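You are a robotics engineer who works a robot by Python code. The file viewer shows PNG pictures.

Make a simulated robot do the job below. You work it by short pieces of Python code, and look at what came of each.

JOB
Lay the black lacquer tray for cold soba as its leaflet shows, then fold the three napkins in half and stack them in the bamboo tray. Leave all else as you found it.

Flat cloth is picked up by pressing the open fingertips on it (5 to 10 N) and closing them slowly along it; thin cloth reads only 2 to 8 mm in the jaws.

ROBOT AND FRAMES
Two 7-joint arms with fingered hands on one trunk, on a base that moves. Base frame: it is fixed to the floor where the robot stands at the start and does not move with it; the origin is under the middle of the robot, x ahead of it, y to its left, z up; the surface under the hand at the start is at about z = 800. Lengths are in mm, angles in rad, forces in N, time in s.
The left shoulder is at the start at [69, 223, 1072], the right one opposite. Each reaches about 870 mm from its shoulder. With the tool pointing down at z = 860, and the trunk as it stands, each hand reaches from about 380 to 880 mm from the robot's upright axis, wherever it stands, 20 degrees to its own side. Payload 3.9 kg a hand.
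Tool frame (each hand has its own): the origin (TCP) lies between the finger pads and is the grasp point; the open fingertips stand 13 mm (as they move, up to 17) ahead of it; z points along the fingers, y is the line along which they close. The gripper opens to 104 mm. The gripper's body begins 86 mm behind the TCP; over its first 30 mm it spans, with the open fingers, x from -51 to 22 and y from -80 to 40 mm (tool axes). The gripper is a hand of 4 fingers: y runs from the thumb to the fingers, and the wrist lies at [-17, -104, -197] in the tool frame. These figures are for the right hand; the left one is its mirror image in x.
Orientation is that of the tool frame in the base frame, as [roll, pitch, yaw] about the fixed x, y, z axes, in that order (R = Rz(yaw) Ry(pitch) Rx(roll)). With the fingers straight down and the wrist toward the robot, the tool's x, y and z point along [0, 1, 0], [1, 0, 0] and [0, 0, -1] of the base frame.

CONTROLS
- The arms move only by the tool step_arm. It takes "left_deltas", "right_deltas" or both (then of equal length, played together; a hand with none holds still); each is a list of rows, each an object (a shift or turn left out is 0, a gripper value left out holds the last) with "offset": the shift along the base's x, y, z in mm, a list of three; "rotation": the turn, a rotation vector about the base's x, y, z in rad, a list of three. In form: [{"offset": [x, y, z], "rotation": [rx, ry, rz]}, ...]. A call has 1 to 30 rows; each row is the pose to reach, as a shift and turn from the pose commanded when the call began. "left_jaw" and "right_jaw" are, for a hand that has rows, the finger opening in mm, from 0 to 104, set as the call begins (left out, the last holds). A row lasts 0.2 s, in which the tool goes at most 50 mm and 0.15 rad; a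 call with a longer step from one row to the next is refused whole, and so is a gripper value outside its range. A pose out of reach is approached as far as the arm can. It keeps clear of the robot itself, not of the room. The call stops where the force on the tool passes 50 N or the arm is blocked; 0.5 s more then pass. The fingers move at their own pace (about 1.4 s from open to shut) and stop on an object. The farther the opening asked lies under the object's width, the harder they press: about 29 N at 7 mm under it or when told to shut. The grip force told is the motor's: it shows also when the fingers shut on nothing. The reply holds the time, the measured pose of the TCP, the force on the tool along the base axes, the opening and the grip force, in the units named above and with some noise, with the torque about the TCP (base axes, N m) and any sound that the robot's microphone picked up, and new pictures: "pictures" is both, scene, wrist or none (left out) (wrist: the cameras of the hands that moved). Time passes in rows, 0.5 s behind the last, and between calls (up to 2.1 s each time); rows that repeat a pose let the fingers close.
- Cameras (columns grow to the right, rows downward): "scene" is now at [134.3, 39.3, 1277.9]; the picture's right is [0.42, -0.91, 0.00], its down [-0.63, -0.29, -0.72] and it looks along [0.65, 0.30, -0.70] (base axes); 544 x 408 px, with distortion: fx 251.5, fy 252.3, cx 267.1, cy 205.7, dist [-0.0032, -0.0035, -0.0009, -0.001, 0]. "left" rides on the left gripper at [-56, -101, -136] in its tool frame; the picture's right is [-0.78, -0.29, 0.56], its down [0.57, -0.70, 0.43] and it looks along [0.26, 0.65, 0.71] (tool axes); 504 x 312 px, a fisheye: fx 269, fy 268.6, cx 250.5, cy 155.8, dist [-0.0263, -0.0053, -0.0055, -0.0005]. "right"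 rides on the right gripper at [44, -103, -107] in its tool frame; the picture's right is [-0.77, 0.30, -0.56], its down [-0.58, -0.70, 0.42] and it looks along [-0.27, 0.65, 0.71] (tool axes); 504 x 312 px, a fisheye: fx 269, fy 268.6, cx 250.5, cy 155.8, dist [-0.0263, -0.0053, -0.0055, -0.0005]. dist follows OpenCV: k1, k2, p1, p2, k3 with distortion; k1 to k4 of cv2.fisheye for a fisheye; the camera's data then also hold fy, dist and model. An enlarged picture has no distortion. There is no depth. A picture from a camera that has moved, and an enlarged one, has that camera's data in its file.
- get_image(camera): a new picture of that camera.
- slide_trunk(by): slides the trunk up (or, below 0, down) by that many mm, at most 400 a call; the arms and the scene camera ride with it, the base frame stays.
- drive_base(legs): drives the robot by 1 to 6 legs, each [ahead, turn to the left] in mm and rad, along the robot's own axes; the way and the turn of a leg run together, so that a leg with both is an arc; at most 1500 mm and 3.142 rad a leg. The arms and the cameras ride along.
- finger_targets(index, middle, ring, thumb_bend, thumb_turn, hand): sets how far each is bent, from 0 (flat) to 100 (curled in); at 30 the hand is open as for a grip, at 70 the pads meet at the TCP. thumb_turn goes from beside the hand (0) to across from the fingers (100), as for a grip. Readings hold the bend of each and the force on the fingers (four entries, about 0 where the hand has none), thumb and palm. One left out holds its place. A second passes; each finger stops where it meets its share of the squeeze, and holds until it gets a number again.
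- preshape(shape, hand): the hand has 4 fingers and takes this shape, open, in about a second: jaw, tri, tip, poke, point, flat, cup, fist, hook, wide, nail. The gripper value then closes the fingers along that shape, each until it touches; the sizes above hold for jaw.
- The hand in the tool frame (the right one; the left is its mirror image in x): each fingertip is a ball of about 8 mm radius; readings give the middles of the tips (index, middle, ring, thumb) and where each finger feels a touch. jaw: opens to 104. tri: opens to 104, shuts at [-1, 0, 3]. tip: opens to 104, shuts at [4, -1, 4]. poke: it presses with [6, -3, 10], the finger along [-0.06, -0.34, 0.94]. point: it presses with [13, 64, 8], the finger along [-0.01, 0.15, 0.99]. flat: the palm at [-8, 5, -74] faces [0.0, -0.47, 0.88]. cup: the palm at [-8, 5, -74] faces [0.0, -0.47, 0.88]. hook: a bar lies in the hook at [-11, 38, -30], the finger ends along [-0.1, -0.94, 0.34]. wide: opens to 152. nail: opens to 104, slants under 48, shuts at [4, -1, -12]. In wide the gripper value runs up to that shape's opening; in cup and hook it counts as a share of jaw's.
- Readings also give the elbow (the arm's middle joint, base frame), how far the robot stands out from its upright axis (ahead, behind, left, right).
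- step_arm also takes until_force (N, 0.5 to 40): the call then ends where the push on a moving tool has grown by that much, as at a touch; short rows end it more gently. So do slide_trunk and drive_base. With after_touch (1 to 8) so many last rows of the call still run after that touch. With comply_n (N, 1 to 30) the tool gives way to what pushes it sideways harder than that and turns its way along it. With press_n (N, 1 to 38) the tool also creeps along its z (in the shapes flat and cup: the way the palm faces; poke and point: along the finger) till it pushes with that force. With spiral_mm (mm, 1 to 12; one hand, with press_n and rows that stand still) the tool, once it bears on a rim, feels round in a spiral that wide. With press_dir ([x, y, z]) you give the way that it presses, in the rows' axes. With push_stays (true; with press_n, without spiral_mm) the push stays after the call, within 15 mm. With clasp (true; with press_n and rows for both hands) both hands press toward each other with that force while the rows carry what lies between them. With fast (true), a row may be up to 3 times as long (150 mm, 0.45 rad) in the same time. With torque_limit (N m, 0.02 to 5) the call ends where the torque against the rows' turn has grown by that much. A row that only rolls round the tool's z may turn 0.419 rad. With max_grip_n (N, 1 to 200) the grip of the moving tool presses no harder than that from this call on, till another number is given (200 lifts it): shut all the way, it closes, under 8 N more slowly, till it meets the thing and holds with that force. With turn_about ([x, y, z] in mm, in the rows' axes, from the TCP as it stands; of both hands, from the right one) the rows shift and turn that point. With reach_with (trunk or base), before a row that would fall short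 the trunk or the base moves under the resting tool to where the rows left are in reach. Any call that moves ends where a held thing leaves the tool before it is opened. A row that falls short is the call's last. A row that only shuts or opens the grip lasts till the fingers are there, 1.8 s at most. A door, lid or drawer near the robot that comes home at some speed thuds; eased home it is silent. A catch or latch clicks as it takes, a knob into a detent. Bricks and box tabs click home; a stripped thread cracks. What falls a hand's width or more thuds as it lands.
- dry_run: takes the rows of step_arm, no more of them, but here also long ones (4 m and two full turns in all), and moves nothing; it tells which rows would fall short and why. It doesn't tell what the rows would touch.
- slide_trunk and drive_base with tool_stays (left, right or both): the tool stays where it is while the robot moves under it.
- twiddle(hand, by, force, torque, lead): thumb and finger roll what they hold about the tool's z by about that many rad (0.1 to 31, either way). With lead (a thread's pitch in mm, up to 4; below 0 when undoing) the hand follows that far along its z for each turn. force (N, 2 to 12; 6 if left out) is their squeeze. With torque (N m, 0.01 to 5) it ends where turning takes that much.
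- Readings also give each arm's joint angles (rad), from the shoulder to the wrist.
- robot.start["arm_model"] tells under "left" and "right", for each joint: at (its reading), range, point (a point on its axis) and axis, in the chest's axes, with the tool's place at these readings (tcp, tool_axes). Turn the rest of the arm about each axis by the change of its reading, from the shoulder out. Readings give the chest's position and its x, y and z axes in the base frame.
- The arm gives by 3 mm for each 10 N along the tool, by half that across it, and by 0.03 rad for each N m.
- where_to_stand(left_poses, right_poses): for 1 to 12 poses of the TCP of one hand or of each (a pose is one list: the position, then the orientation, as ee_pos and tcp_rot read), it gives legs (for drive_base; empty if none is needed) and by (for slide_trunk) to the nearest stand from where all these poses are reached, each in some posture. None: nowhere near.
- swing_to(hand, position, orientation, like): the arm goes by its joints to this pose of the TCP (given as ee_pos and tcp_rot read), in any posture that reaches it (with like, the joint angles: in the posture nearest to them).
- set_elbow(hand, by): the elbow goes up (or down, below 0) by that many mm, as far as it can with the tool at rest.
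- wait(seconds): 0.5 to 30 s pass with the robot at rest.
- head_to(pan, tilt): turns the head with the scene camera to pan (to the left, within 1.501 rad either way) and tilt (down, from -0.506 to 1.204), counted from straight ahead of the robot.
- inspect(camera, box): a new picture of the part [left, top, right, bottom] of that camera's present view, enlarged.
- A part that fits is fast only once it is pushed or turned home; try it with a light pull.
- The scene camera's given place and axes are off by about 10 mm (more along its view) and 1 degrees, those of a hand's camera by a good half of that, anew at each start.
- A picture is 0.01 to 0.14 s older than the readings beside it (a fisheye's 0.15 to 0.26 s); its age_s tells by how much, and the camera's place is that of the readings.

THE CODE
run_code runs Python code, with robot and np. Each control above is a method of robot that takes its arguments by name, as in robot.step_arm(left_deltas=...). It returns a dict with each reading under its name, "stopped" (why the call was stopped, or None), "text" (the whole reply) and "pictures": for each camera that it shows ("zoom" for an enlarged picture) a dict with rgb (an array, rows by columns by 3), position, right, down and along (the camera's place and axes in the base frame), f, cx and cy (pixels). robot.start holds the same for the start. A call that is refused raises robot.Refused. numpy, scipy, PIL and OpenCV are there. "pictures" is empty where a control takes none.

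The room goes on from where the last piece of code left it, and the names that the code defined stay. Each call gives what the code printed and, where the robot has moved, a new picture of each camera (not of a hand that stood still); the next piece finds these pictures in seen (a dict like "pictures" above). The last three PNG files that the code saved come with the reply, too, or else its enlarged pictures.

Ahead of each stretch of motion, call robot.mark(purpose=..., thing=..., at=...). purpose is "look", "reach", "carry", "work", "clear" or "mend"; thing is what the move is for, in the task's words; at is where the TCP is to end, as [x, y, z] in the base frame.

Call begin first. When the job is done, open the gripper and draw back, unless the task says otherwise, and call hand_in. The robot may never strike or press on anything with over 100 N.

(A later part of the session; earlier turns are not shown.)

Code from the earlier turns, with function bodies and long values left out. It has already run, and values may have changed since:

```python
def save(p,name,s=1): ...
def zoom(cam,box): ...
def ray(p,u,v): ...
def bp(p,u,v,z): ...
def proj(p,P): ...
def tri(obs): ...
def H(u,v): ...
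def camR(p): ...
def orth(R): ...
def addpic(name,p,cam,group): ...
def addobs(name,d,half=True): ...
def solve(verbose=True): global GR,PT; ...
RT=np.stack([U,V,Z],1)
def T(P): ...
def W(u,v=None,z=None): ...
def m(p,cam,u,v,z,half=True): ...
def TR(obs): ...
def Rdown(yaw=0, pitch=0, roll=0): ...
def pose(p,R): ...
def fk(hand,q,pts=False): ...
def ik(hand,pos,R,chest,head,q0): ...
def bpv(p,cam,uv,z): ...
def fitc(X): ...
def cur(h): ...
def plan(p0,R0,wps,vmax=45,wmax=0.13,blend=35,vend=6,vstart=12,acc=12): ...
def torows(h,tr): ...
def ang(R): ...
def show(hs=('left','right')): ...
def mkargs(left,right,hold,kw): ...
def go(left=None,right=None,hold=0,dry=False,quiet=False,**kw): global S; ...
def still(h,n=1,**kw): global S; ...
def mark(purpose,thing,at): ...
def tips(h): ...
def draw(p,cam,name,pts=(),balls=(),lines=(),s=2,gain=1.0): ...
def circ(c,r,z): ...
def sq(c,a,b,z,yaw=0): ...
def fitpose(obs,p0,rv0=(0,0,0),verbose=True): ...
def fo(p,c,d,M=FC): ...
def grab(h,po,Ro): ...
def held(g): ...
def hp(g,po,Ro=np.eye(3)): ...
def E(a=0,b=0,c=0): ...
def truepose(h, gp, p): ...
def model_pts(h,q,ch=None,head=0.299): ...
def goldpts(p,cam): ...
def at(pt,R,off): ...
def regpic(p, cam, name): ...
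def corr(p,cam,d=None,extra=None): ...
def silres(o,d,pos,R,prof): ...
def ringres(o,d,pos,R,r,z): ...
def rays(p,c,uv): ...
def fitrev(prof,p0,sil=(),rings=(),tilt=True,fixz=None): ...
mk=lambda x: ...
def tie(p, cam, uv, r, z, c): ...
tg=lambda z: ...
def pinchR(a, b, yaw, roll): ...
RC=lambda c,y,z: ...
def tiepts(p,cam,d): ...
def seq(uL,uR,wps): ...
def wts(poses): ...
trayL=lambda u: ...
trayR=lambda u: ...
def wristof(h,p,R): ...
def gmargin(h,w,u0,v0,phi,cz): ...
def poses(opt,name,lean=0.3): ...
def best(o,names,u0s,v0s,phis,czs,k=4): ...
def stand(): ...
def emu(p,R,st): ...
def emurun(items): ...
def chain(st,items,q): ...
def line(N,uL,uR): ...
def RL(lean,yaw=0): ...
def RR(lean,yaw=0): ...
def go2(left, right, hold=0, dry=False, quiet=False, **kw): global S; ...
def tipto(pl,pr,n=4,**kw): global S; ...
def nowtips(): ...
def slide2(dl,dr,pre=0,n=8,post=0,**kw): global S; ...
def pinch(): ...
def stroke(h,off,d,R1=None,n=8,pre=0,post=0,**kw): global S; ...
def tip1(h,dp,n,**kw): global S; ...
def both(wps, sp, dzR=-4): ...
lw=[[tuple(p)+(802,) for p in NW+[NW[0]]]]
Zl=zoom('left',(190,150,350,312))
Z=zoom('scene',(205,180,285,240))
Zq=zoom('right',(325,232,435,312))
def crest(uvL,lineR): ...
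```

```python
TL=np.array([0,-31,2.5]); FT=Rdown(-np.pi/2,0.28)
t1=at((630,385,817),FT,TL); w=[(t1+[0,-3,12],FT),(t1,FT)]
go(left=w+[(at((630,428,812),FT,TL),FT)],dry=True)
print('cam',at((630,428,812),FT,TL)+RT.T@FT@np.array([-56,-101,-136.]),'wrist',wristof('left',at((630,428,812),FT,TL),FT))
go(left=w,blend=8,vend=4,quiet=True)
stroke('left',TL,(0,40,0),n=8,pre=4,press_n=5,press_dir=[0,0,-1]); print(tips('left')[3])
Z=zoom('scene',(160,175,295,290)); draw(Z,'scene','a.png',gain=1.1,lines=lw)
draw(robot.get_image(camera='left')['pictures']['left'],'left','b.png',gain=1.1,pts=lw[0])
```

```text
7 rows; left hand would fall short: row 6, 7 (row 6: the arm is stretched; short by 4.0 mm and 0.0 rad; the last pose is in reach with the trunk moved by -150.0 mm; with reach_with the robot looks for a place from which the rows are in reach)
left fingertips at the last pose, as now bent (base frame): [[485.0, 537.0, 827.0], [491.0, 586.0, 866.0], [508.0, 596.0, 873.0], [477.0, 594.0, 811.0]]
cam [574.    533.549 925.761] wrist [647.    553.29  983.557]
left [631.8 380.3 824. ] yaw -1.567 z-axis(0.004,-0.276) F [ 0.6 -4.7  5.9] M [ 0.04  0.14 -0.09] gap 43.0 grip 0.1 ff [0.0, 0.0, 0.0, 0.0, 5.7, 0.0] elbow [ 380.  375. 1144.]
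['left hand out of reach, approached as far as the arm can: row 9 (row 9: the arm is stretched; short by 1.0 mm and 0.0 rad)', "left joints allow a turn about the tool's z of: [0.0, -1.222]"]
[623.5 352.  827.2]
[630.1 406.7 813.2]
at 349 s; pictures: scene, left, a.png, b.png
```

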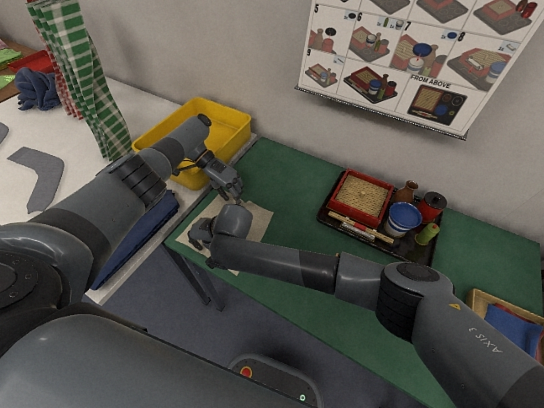

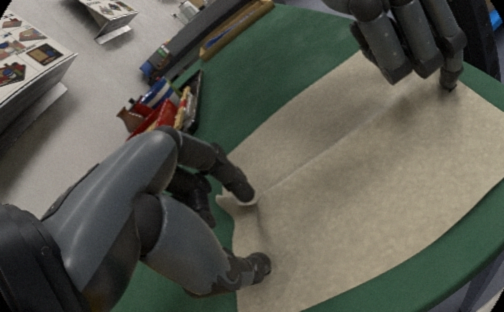

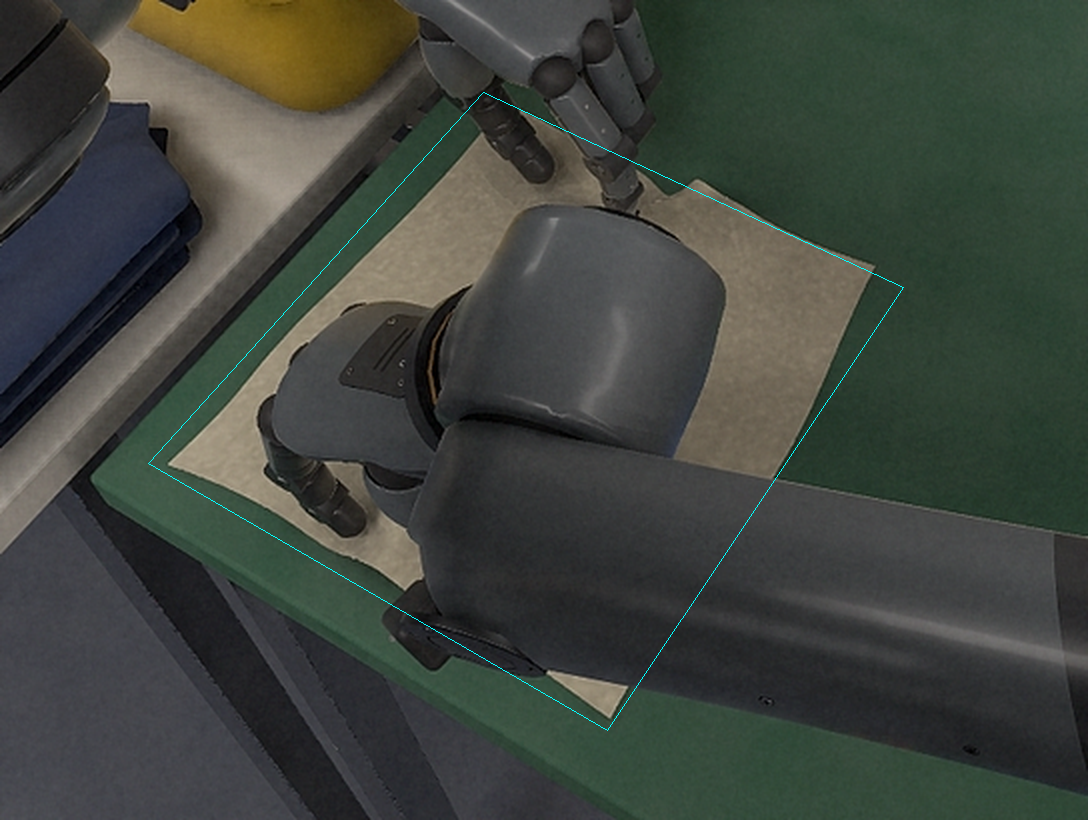

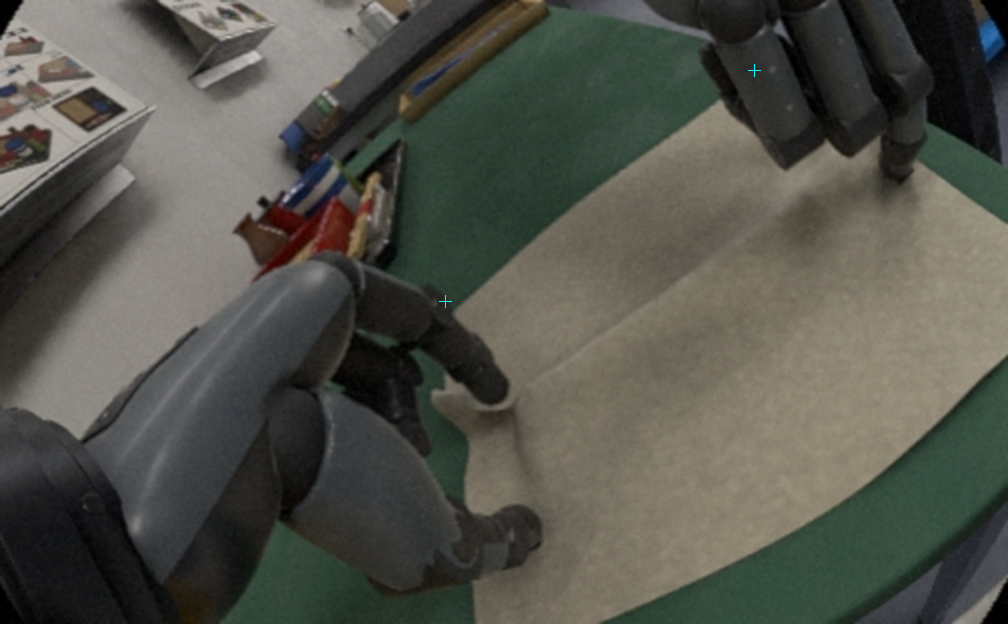

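```python
rl=seen['left']
print('edges',m(Z,'scene',470,147,802),m(Z,'scene',874,267,802),m(Z,'scene',168,464,802),m(Z,'scene',612,717,802),'crest',[m(rl,'left',u,v,810).tolist() for u,v in [(530,385),(640,310),(760,220)]])
GL=Rdown(-np.pi/2,0.005); tL=at((627,347,819),GL,(-5,-0.8,0)); a=cur('left')[0]
w=[(a+[0,-6,16],None),(tL+[0,2,18],GL),(tL,GL)]
go(left=w,blend=10,vend=4,left_jaw=48,quiet=True)
tip1('left',0,4,press_n=6)
Zl=zoom('left',(190,160,330,312)); draw(Zl,'left','b.png',gain=1.0)
```

```text
edges [627.7 445.7 802. ] [664.1 244.2 802. ] [426.1 452.6 802. ] [429.4 228.1 802. ] crest [[615.1, 345.9, 810.0], [561.6, 346.5, 810.0], [502.4, 345.7, 810.0]]
left [630.  348.7 815.8] yaw -1.571 z-axis(-0.007,-0.004) F [-0.4  0.1  6.5] M [ 0.11  0.23 -0.08] gap 48.5 grip 0.2 ff [0.1, 0.0, 0.0, 0.0, 2.2, 0.1] elbow [ 315.  412. 1112.]
["left joints allow a turn about the tool's z of: [1.745, -1.396]"]
[[620.7, 317.8, 812.5], [629.6, 381.8, 812.9]] [[-9.3, 30.9, 3.5], [10.4, -3.6, -45.3], [30.0, -7.1, -54.0], [-0.4, -33.1, 2.8]]
at 352 s; pictures: scene, left, b.png
```

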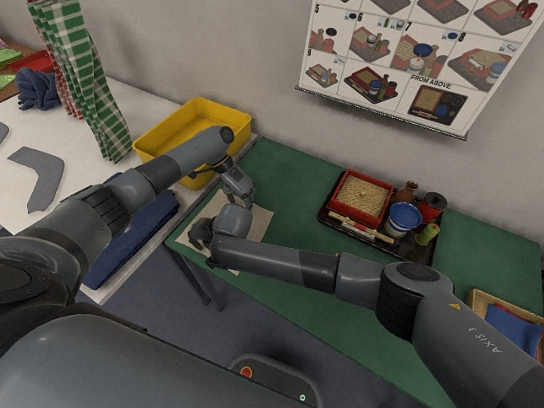

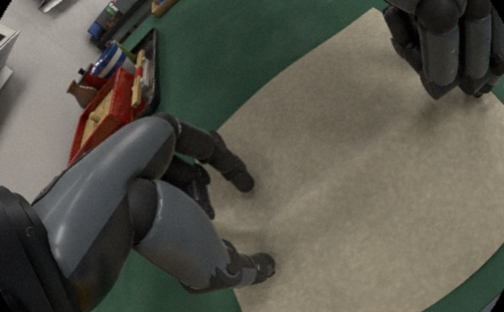

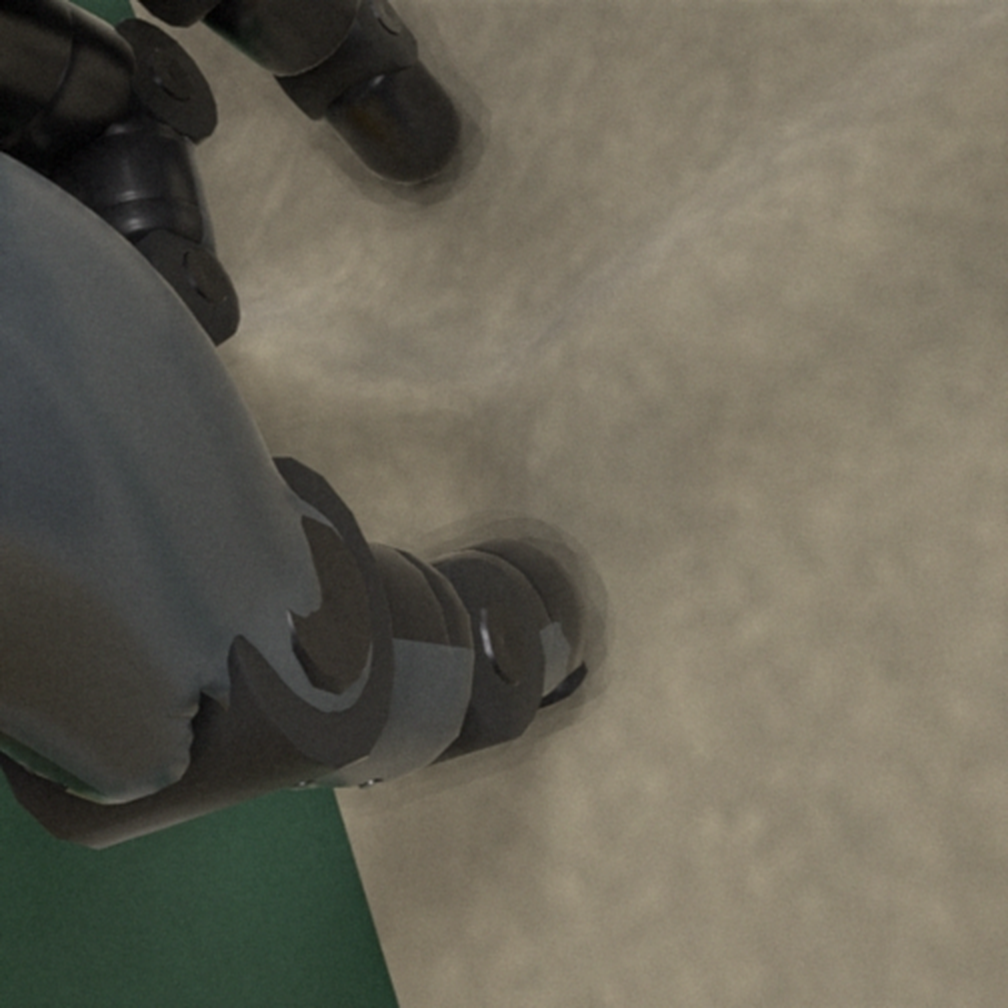

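```python
S=robot.step_arm(left_deltas=[dict(offset=[float(x) for x in W(np.array([0,-dv,z],float))]) for dv,z in ((0,8),(8,8),(8,3))])
tip1('left',-0.001,3,press_n=6)
mark('work','white napkin',cur('left')[0])
tip1('left',0.0,12,press_n=5,left_jaw=0,max_grip_n=12); nowtips()
Zl=zoom('left',(205,170,315,280)); draw(Zl,'left','b.png',gain=1.1)
Z=zoom('scene',(160,175,295,290)); draw(Z,'scene','a.png',gain=1.1,lines=lw)
Zq=zoom('right',(345,252,425,312)); draw(Zq,'right','c.png',gain=1.4)
```

```text
left [630.3 340.3 815.4] yaw -1.570 z-axis(-0.005,-0.004) F [1.4 0.4 6.3] M [ 0.13  0.17 -0.15] gap 48.5 grip 0.0 ff [0.0, 0.1, 0.1, 0.1, 0.9, 0.0] elbow [ 313.  412. 1110.]
["left joints allow a turn about the tool's z of: [1.745, -1.396]"]
[[621.0, 309.4, 812.1], [629.9, 373.4, 812.5]] [[-9.3, 30.9, 3.5], [10.4, -3.6, -45.3], [30.0, -7.1, -54.0], [-0.4, -33.1, 2.8]]
left [630.1 340.3 813.7] yaw -1.571 z-axis(-0.007,-0.007) F [ 0.7 -0.5  0.5] M [-0.01  0.12 -0.08] gap 16.1 grip 12.3 ff [0.0, 0.0, 0.0, 0.0, 0.1, 0.0] elbow [ 312.  411. 1109.]
["left joints allow a turn about the tool's z of: [1.745, -1.396]"]
[[621.7, 332.4, 812.0], [629.2, 347.6, 813.3]] [[-8.4, 7.9, 1.8], [11.0, -2.2, -51.9], [29.9, -6.5, -61.2], [-0.9, -7.3, 0.4]]
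left  [[622.0, 332.0, 813.0], [641.0, 344.0, 865.0], [660.0, 347.0, 874.0], [629.0, 348.0, 813.0]]
right [[446.0, 363.0, 803.0], [467.0, 338.0, 855.0], [486.0, 334.0, 862.0], [455.0, 311.0, 803.0]]
at 357 s; pictures: scene, left, b.png, a.png, c.png
```

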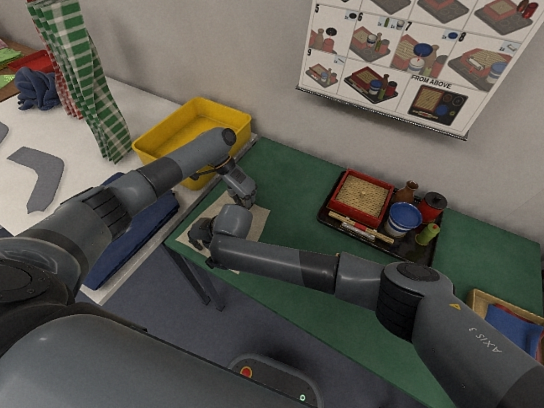

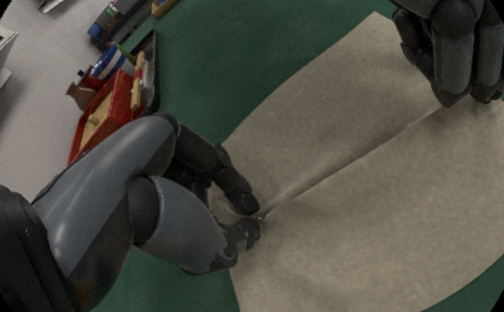

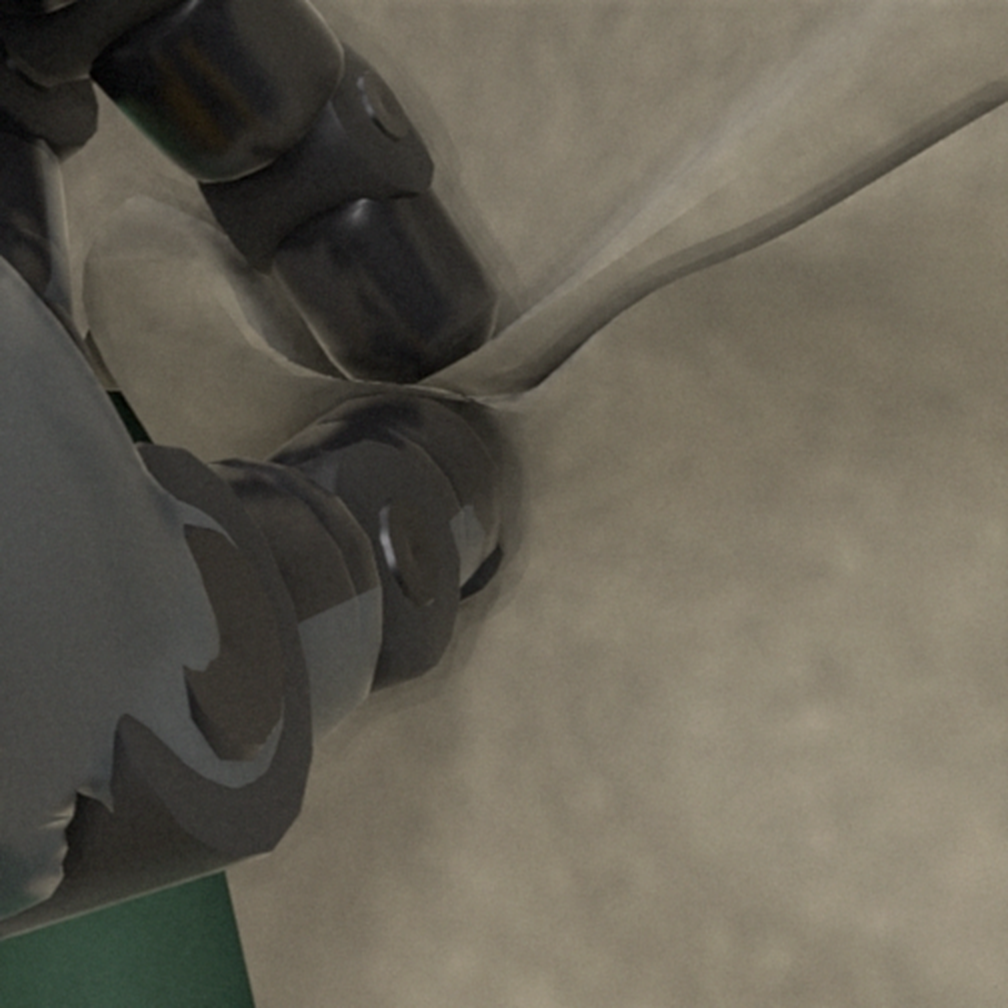

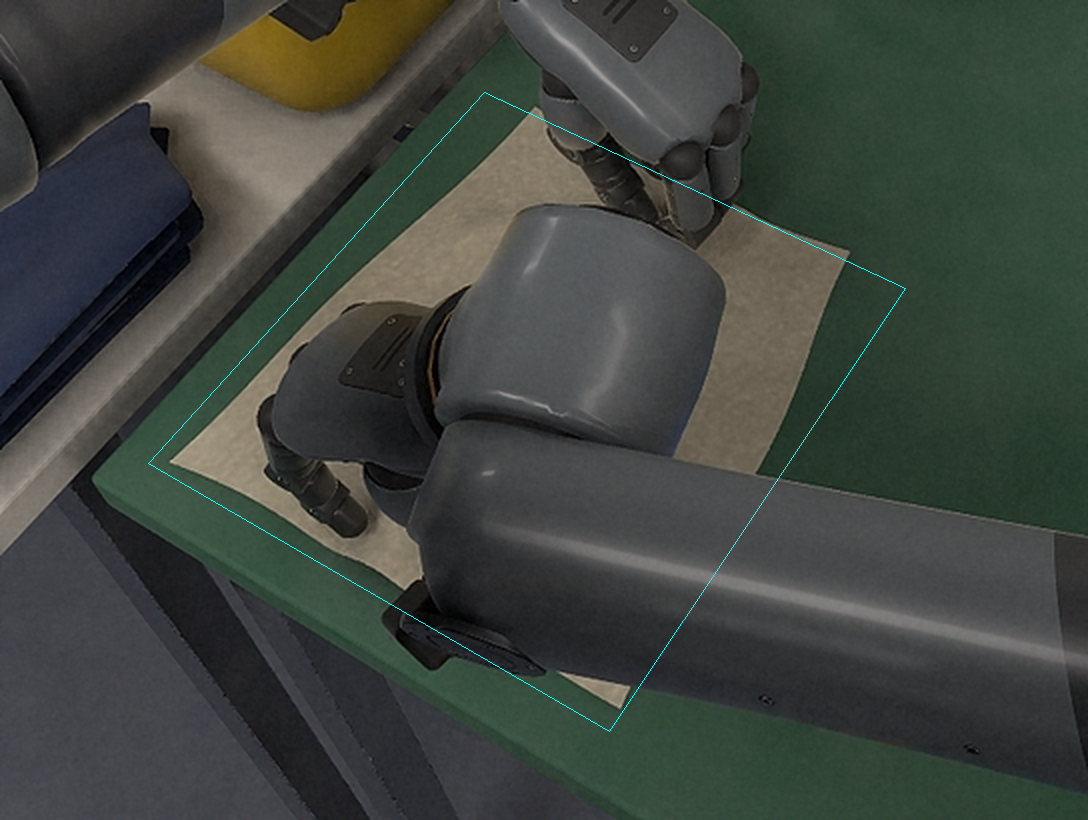

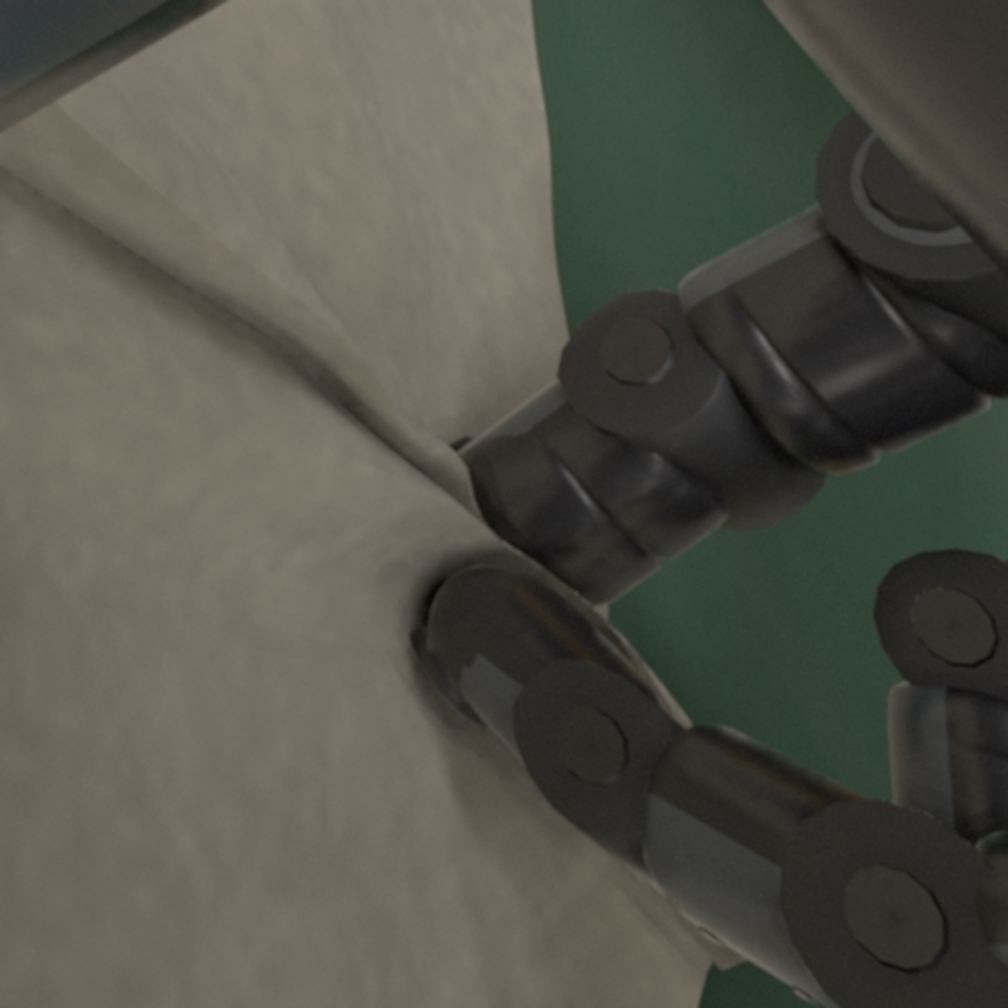

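```python
print(m(Z,'scene',535,107,802),m(Z,'scene',850,253,802)); show(['right']); print(tips('right')[[0,3]])
Zq=zoom('right',(150,120,350,312)); draw(Zq,'right','c.png',gain=1.3)
```

```text
[663.4 433.8 802. ] [665.3 258.3 802. ]
right [455.  340.6 810.7] yaw 1.574 z-axis(0.000,-0.004) F [-0.8 -3.4  8.8] M [-0.24  0.05 -0.02] gap 35.0 grip 1.0 ff [0.0, 0.0, 0.0, 0.1, 0.0, 0.0] elbow [ 453. -101. 1098.]
["left joints allow a turn about the tool's z of: [1.745, -1.396]"]
[[445.3 363.  806.4]
 [454.2 310.3 807.5]]
at 357 s; pictures: c.png
```

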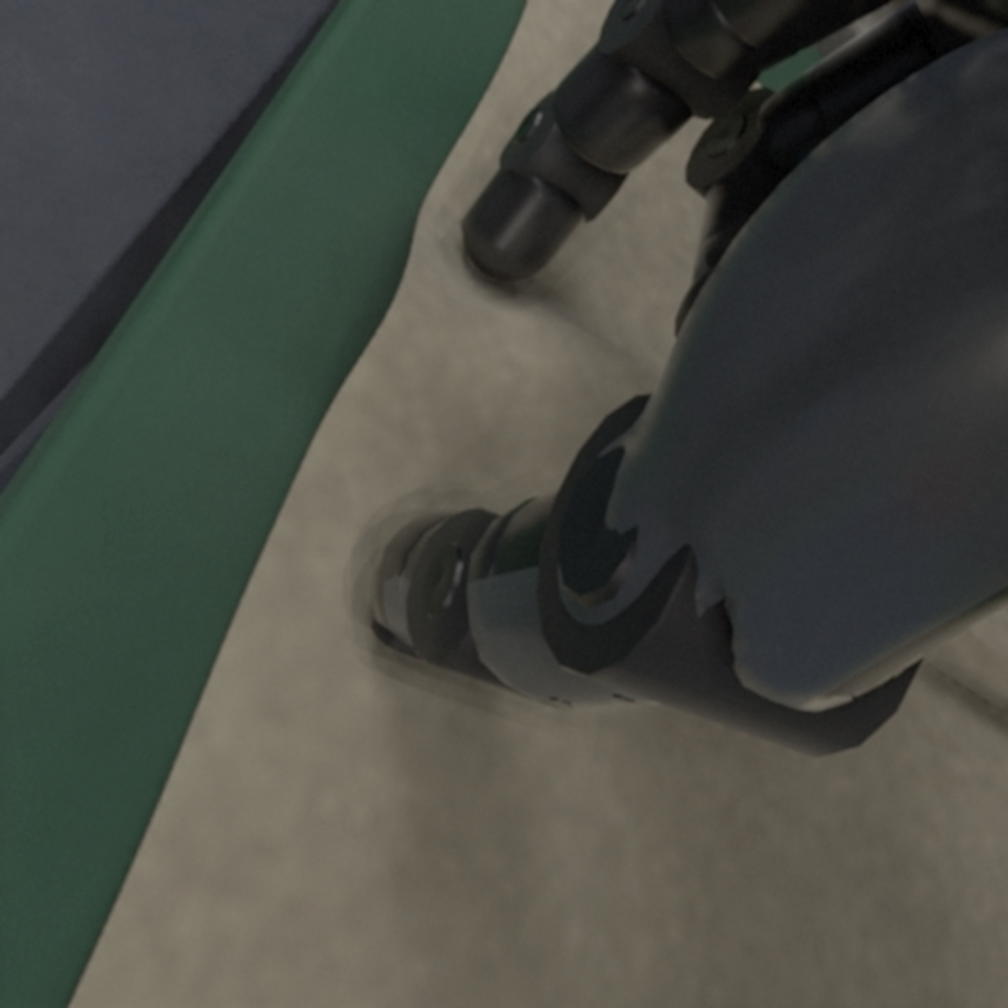

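```python
mark('work','white napkin',cur('right')[0])
tip1('right',-0.004,8,press_n=5,right_jaw=0,max_grip_n=12); nowtips()
Zq=zoom('right',(190,140,320,270)); draw(Zq,'right','c.png',gain=1.3)
Z=zoom('scene',(160,175,295,290)); draw(Z,'scene','a.png',gain=1.1,lines=lw)
Zl=zoom('left',(330,0,504,170)); draw(Zl,'left','b.png',gain=1.1)
```

```text
right [456.1 341.4 809.2] yaw 1.574 z-axis(-0.000,0.001) F [1.7 0.9 5.1] M [ 0.03  0.04 -0.03] gap 13.1 grip 12.1 ff [0.1, 0.1, 0.0, 0.1, 0.0, 0.0] elbow [ 452. -101. 1097.]
["right joints allow a turn about the tool's z of: [0.524, -0.698]"]
[[449.0, 347.8, 807.3], [456.5, 332.8, 807.8]] [[7.1, 6.4, 1.9], [-11.9, -1.6, -58.2], [-30.0, -4.7, -64.7], [-0.3, -8.6, 1.4]]
left  [[622.0, 332.0, 812.0], [641.0, 343.0, 870.0], [660.0, 345.0, 878.0], [629.0, 346.0, 813.0]]
right [[449.0, 348.0, 805.0], [466.0, 339.0, 865.0], [485.0, 336.0, 871.0], [456.0, 333.0, 806.0]]
at 359 s; pictures: scene, right, c.png, a.png, b.png
```

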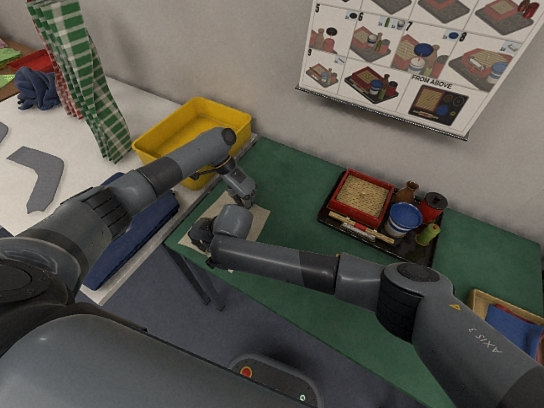

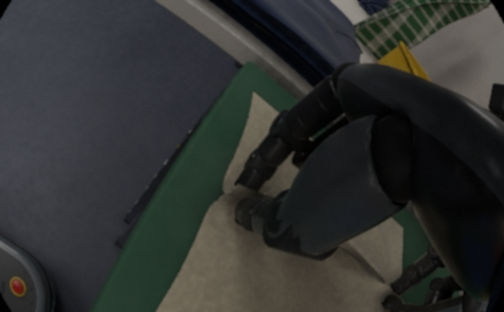

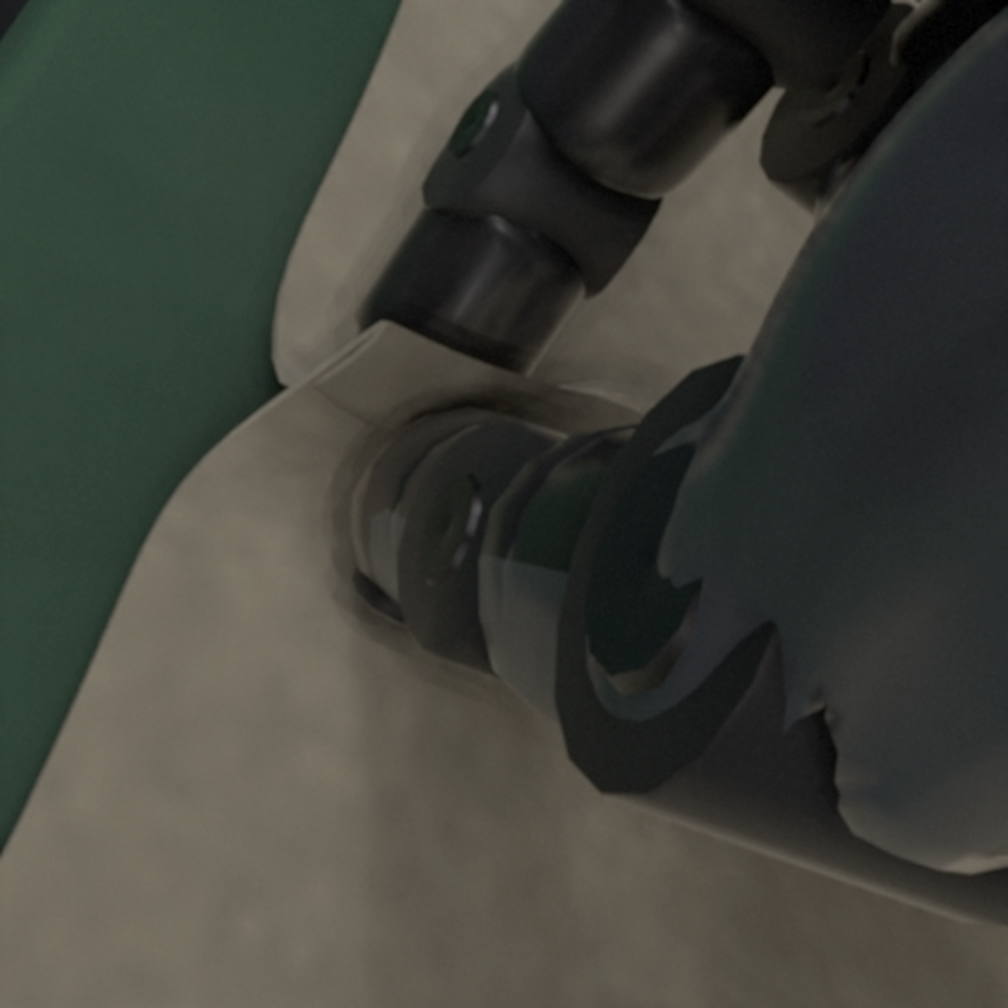

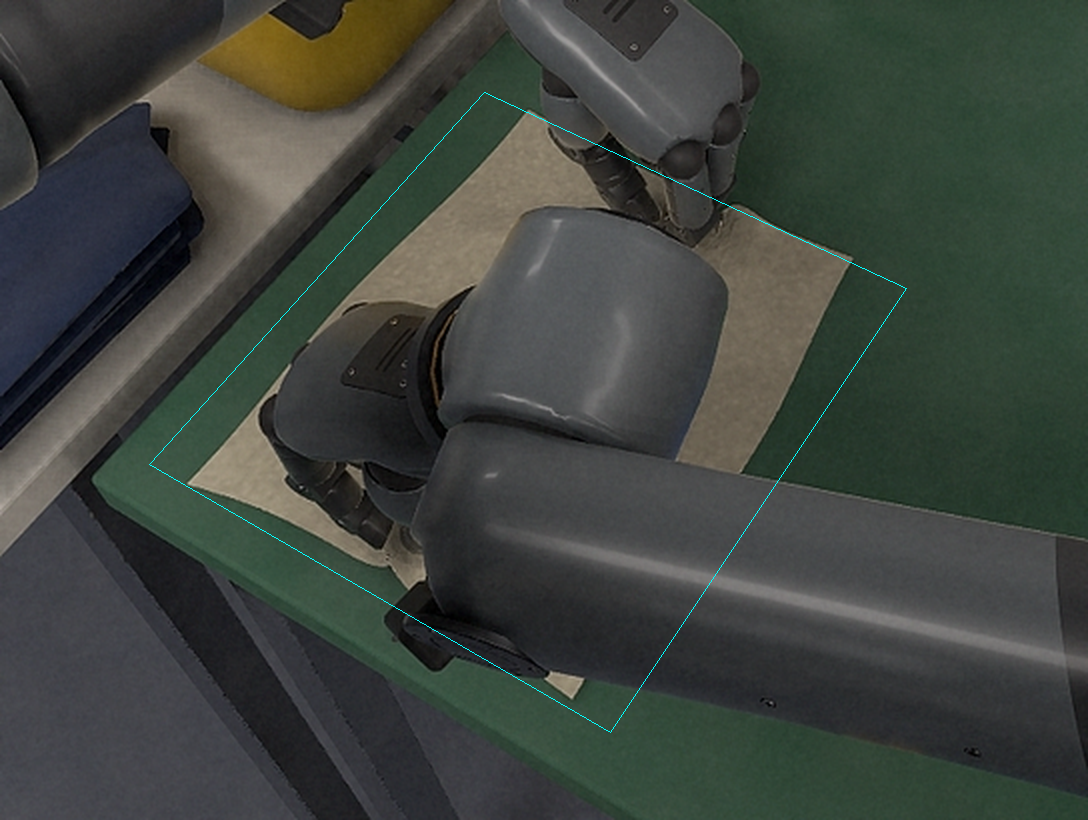

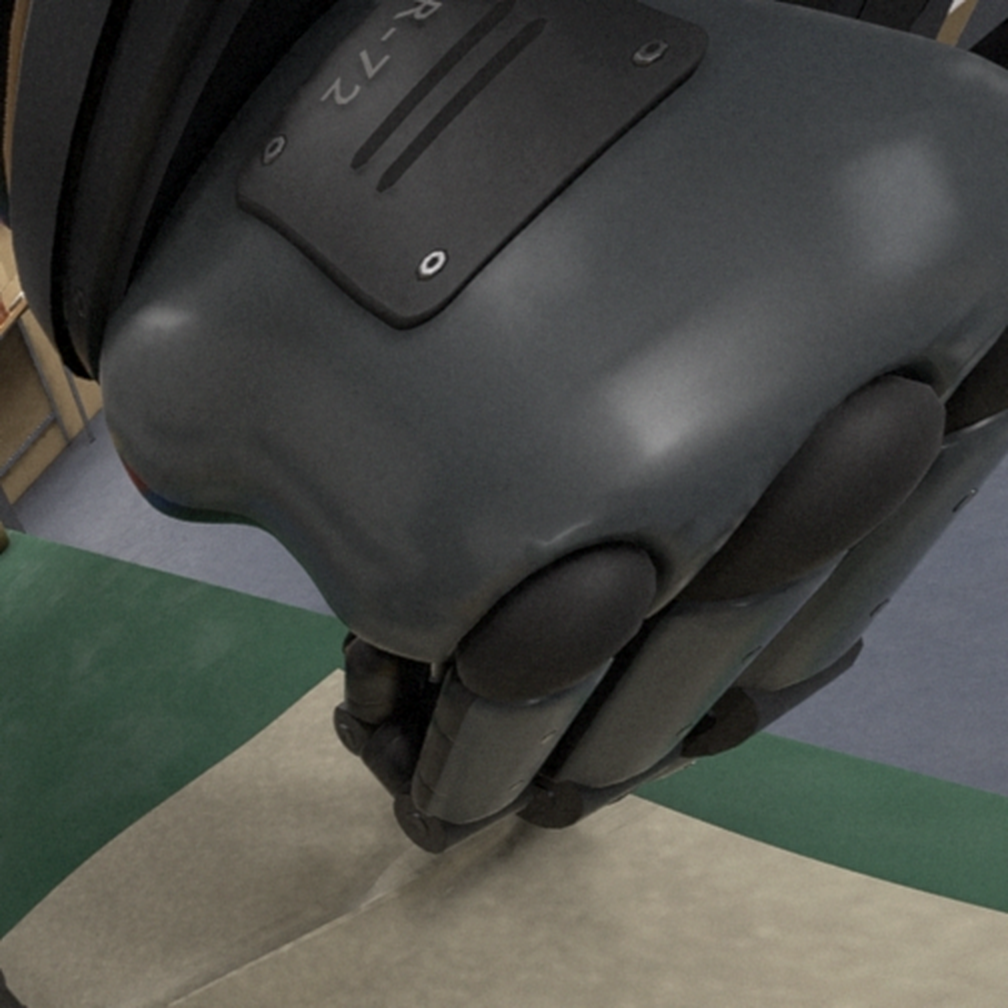

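```python
print(m(Z,'scene',188,484,802),m(Z,'scene',573,698,802))
OL=np.array([-4.5,0.3,1.2]); OR=np.array([3.5,-1,1.5]); print(pinch())
a,b=cur('left')[0],cur('right')[0]
mark('carry','white napkin',(a[0],a[1],935))
go2([((a[0],a[1],878),None)],[((b[0],b[1],874),None)],vmax=20,vstart=4,acc=8,max_grip_n=14)
print(S['left_fingertips'],S['right_fingertips'])
Zl=zoom('left',(200,20,504,312)); draw(Zl,'left','b.png',gain=1.1)
Zq=zoom('right',(130,120,430,312)); draw(Zq,'right','c.png',gain=1.3)
```

```text
[423.3 439.6 802. ] [428.4 246.7 802. ]
[array([626.173, 340.225, 812.834]), array([452.652, 340.407, 807.699])]
left [629.9 340.6 877.5] yaw -1.571 z-axis(-0.007,-0.009) F [ 1.3 -0.4 -1. ] M [-0.02  0.17 -0.1 ] gap 7.6 grip 13.8 ff [0.0, 0.1, 0.0, 0.0, 0.0, 0.1] elbow [ 299.  432. 1126.]
right [456.3 341.3 871.7] yaw 1.574 z-axis(0.000,-0.004) F [ 0.4 -0.  -0.2] M [0.02 0.06 0.02] gap 9.7 grip 13.6 ff [0.1, 0.0, 0.1, 0.1, 0.0, 0.0] elbow [ 482. -109. 1128.]
["left joints allow a turn about the tool's z of: [1.92, -1.222]", "right joints allow a turn about the tool's z of: [0.873, -0.873]"]
[[-6.5, 7.2, 3.3], [10.6, -2.3, -57.1], [29.6, -4.1, -65.2], [0.7, -5.9, 1.0]] [[6.5, 5.4, 1.2], [-11.9, -1.6, -58.2], [-30.0, -4.7, -64.7], [-0.7, -6.8, 0.4]]
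at 361 s; pictures: scene, right, left, b.png, c.png
```

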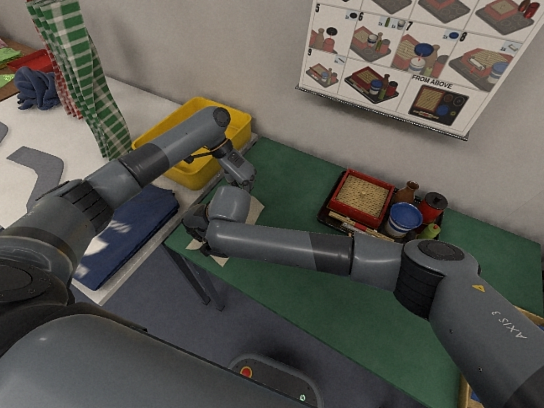

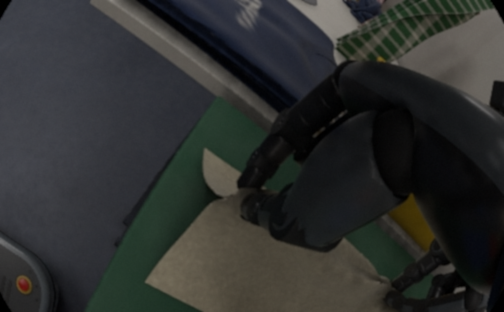

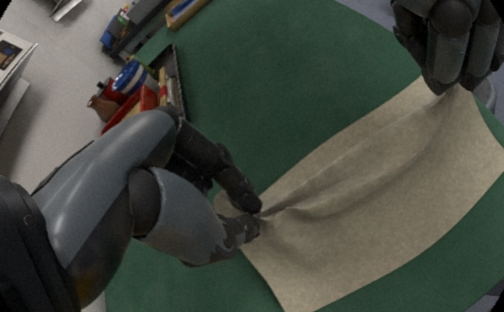

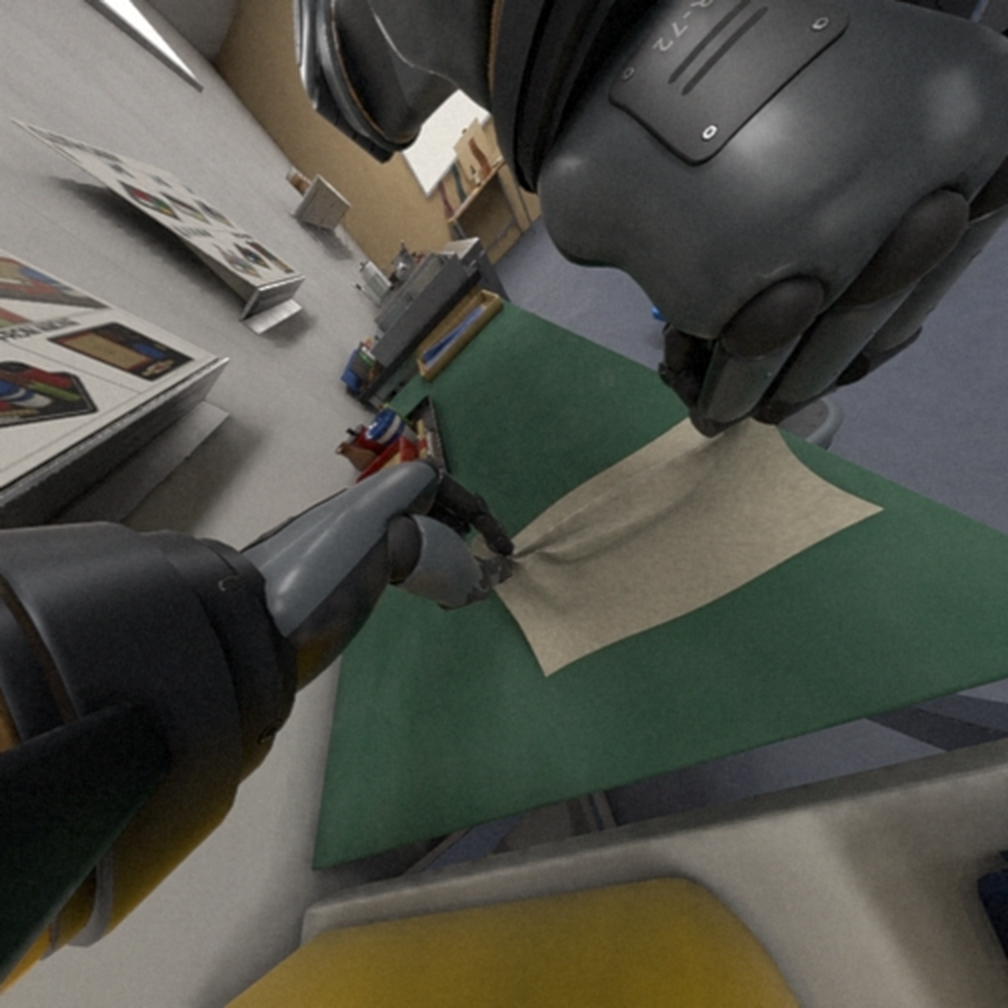

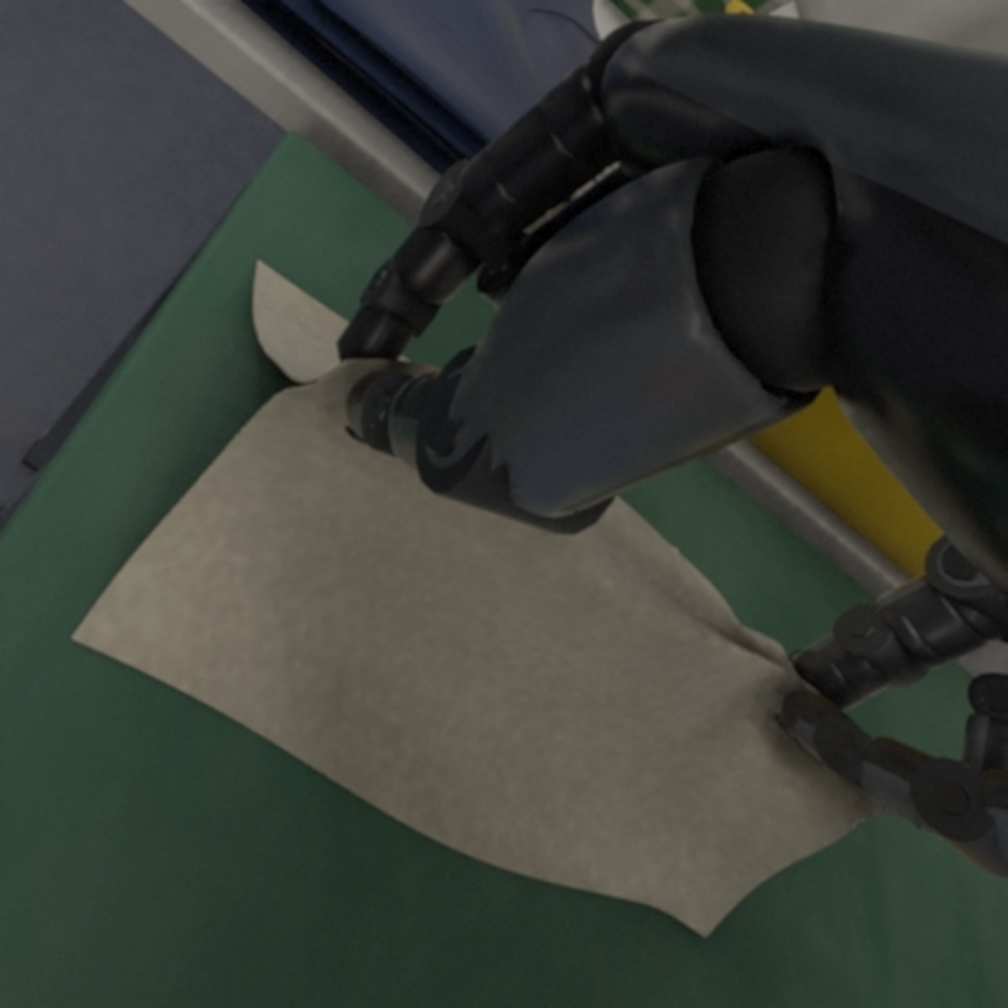

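```python
w1=[(540,338,938,0.0,0.0,0),(542,300,938,0.0,0.0,0),(546,215,885,0.0,0.0,0),(550,120,858,0.0,0.0,0)]
L,R=both(w1,176); go2(L,R,dry=True,vmax=25,blend=18)
mark('carry','white napkin',L[-1][0])
L0,R0=both(w1[:1]+[(541,325,938,0,0,0)],176)
go2(L0,R0,vmax=25,vstart=8,acc=8,blend=10); print(pinch(),S['left_fingertips'],S['right_fingertips'])
draw(robot.get_image(camera='left')['pictures']['left'],'left','b.png',gain=1.1)
draw(robot.get_image(camera='right')['pictures']['right'],'right','c.png',gain=1.3)
```

```text
14 rows ['every row is in reach']
left [634.2 325.1 939.5] yaw -1.573 z-axis(-0.002,-0.004) F [ 1.3  0.2 -1.2] M [-0.12  0.18 -0.1 ] gap 7.6 grip 13.6 ff [0.0, 0.1, 0.1, 0.0, 0.0, 0.0] elbow [ 298.  443. 1141.]
right [456.3 325.6 935.4] yaw 1.574 z-axis(-0.002,-0.002) F [0.6 0.1 0. ] M [-0.01  0.07  0.04] gap 9.7 grip 14.3 ff [0.0, 0.1, 0.0, 0.0, 0.0, 0.0] elbow [ 502. -129. 1148.]
["left joints allow a turn about the tool's z of: [2.094, -1.222]", "right joints allow a turn about the tool's z of: [1.222, -1.222]"]
[array([629.707, 324.824, 938.31 ]), array([452.804, 324.56 , 933.909])] [[-6.5, 7.2, 3.3], [10.6, -2.3, -57.1], [29.6, -4.1, -65.2], [0.7, -5.9, 1.0]] [[6.5, 5.4, 1.2], [-11.9, -1.6, -58.2], [-30.0, -4.7, -64.7], [-0.7, -6.8, 0.4]]
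at 363 s; pictures: scene, right, left, b.png, c.png
```

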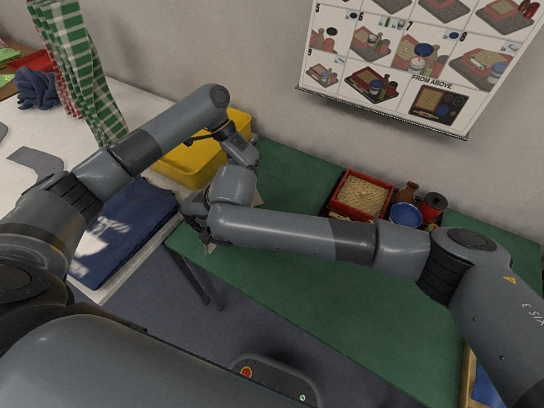

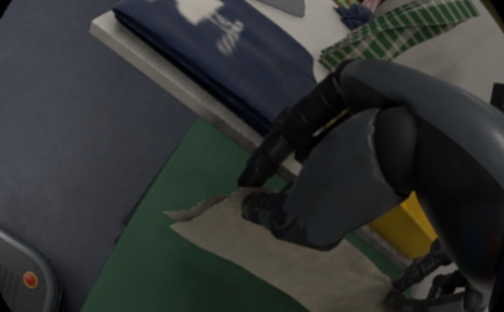

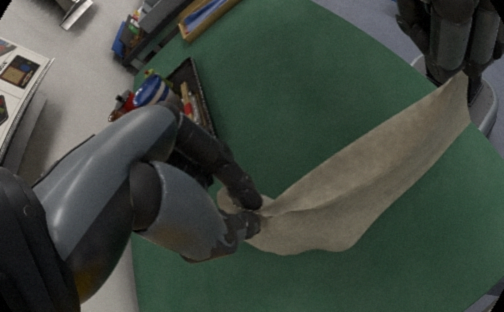

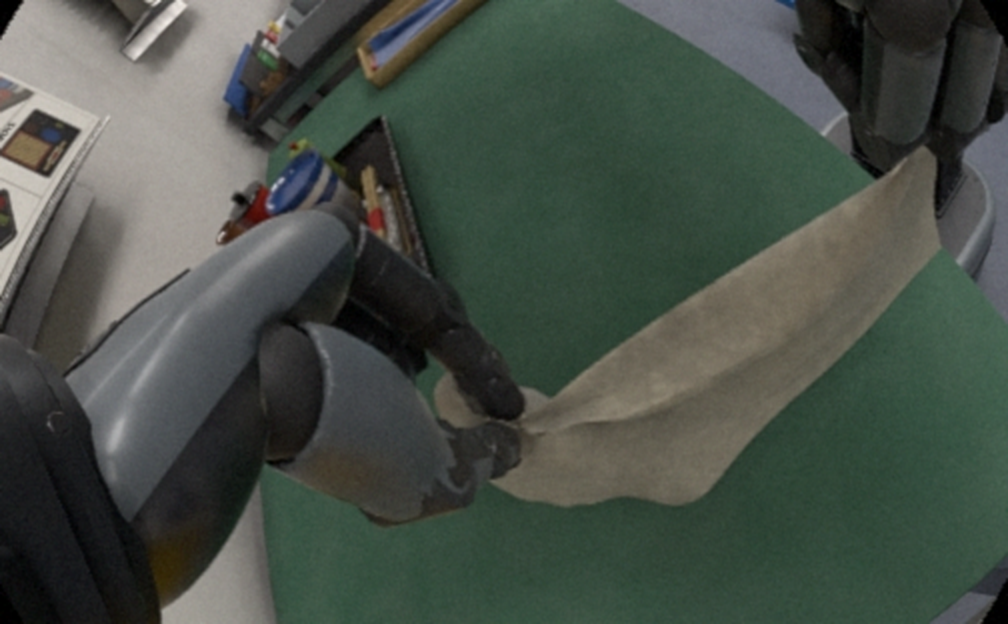

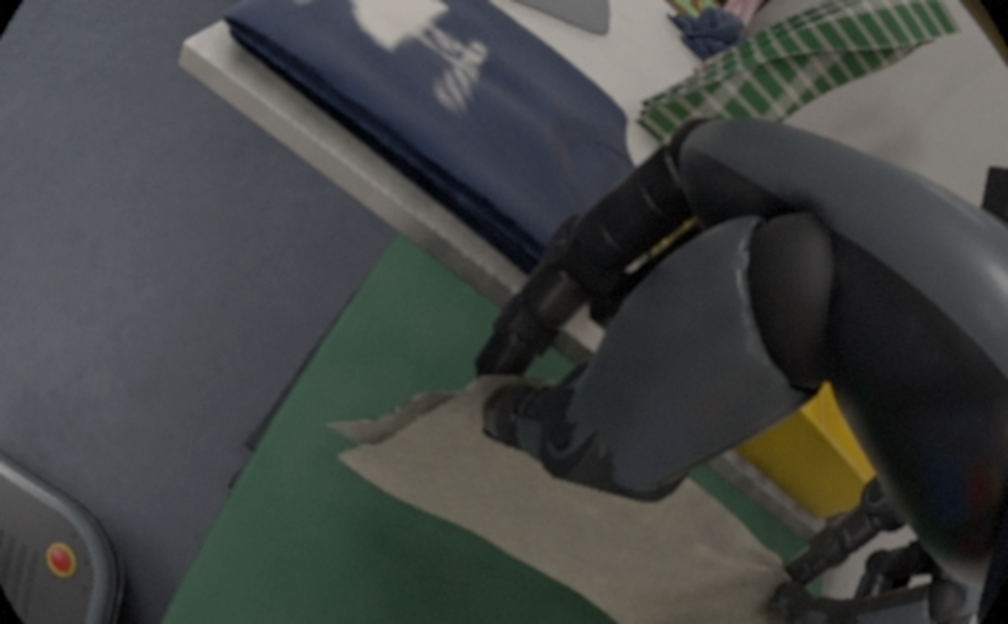

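```python
show()
print(stand())
p=robot.get_image(camera='scene')
from PIL import Image
Image.fromarray(p['pictures']['scene']['rgb']).resize((1088,816)).save('s0.png')
```

```text
left [634.2 325.1 939.5] yaw -1.573 z-axis(-0.002,-0.004) F [ 1.3  0.2 -1.2] M [-0.12  0.18 -0.1 ] gap 7.6 grip 13.6 ff [0.0, 0.1, 0.1, 0.0, 0.0, 0.0] elbow [ 298.  443. 1141.]
right [456.3 325.6 935.4] yaw 1.574 z-axis(-0.002,-0.002) F [0.6 0.1 0. ] M [-0.01  0.07  0.04] gap 9.7 grip 14.3 ff [0.0, 0.1, 0.0, 0.0, 0.0, 0.0] elbow [ 502. -129. 1148.]
["left joints allow a turn about the tool's z of: [2.094, -1.222]", "right joints allow a turn about the tool's z of: [1.222, -1.222]"]
(np.float64(132.17524225116574), np.float64(-11.410755270605554), 0.193, 1273.8)
at 363 s; pictures: s0.png
```

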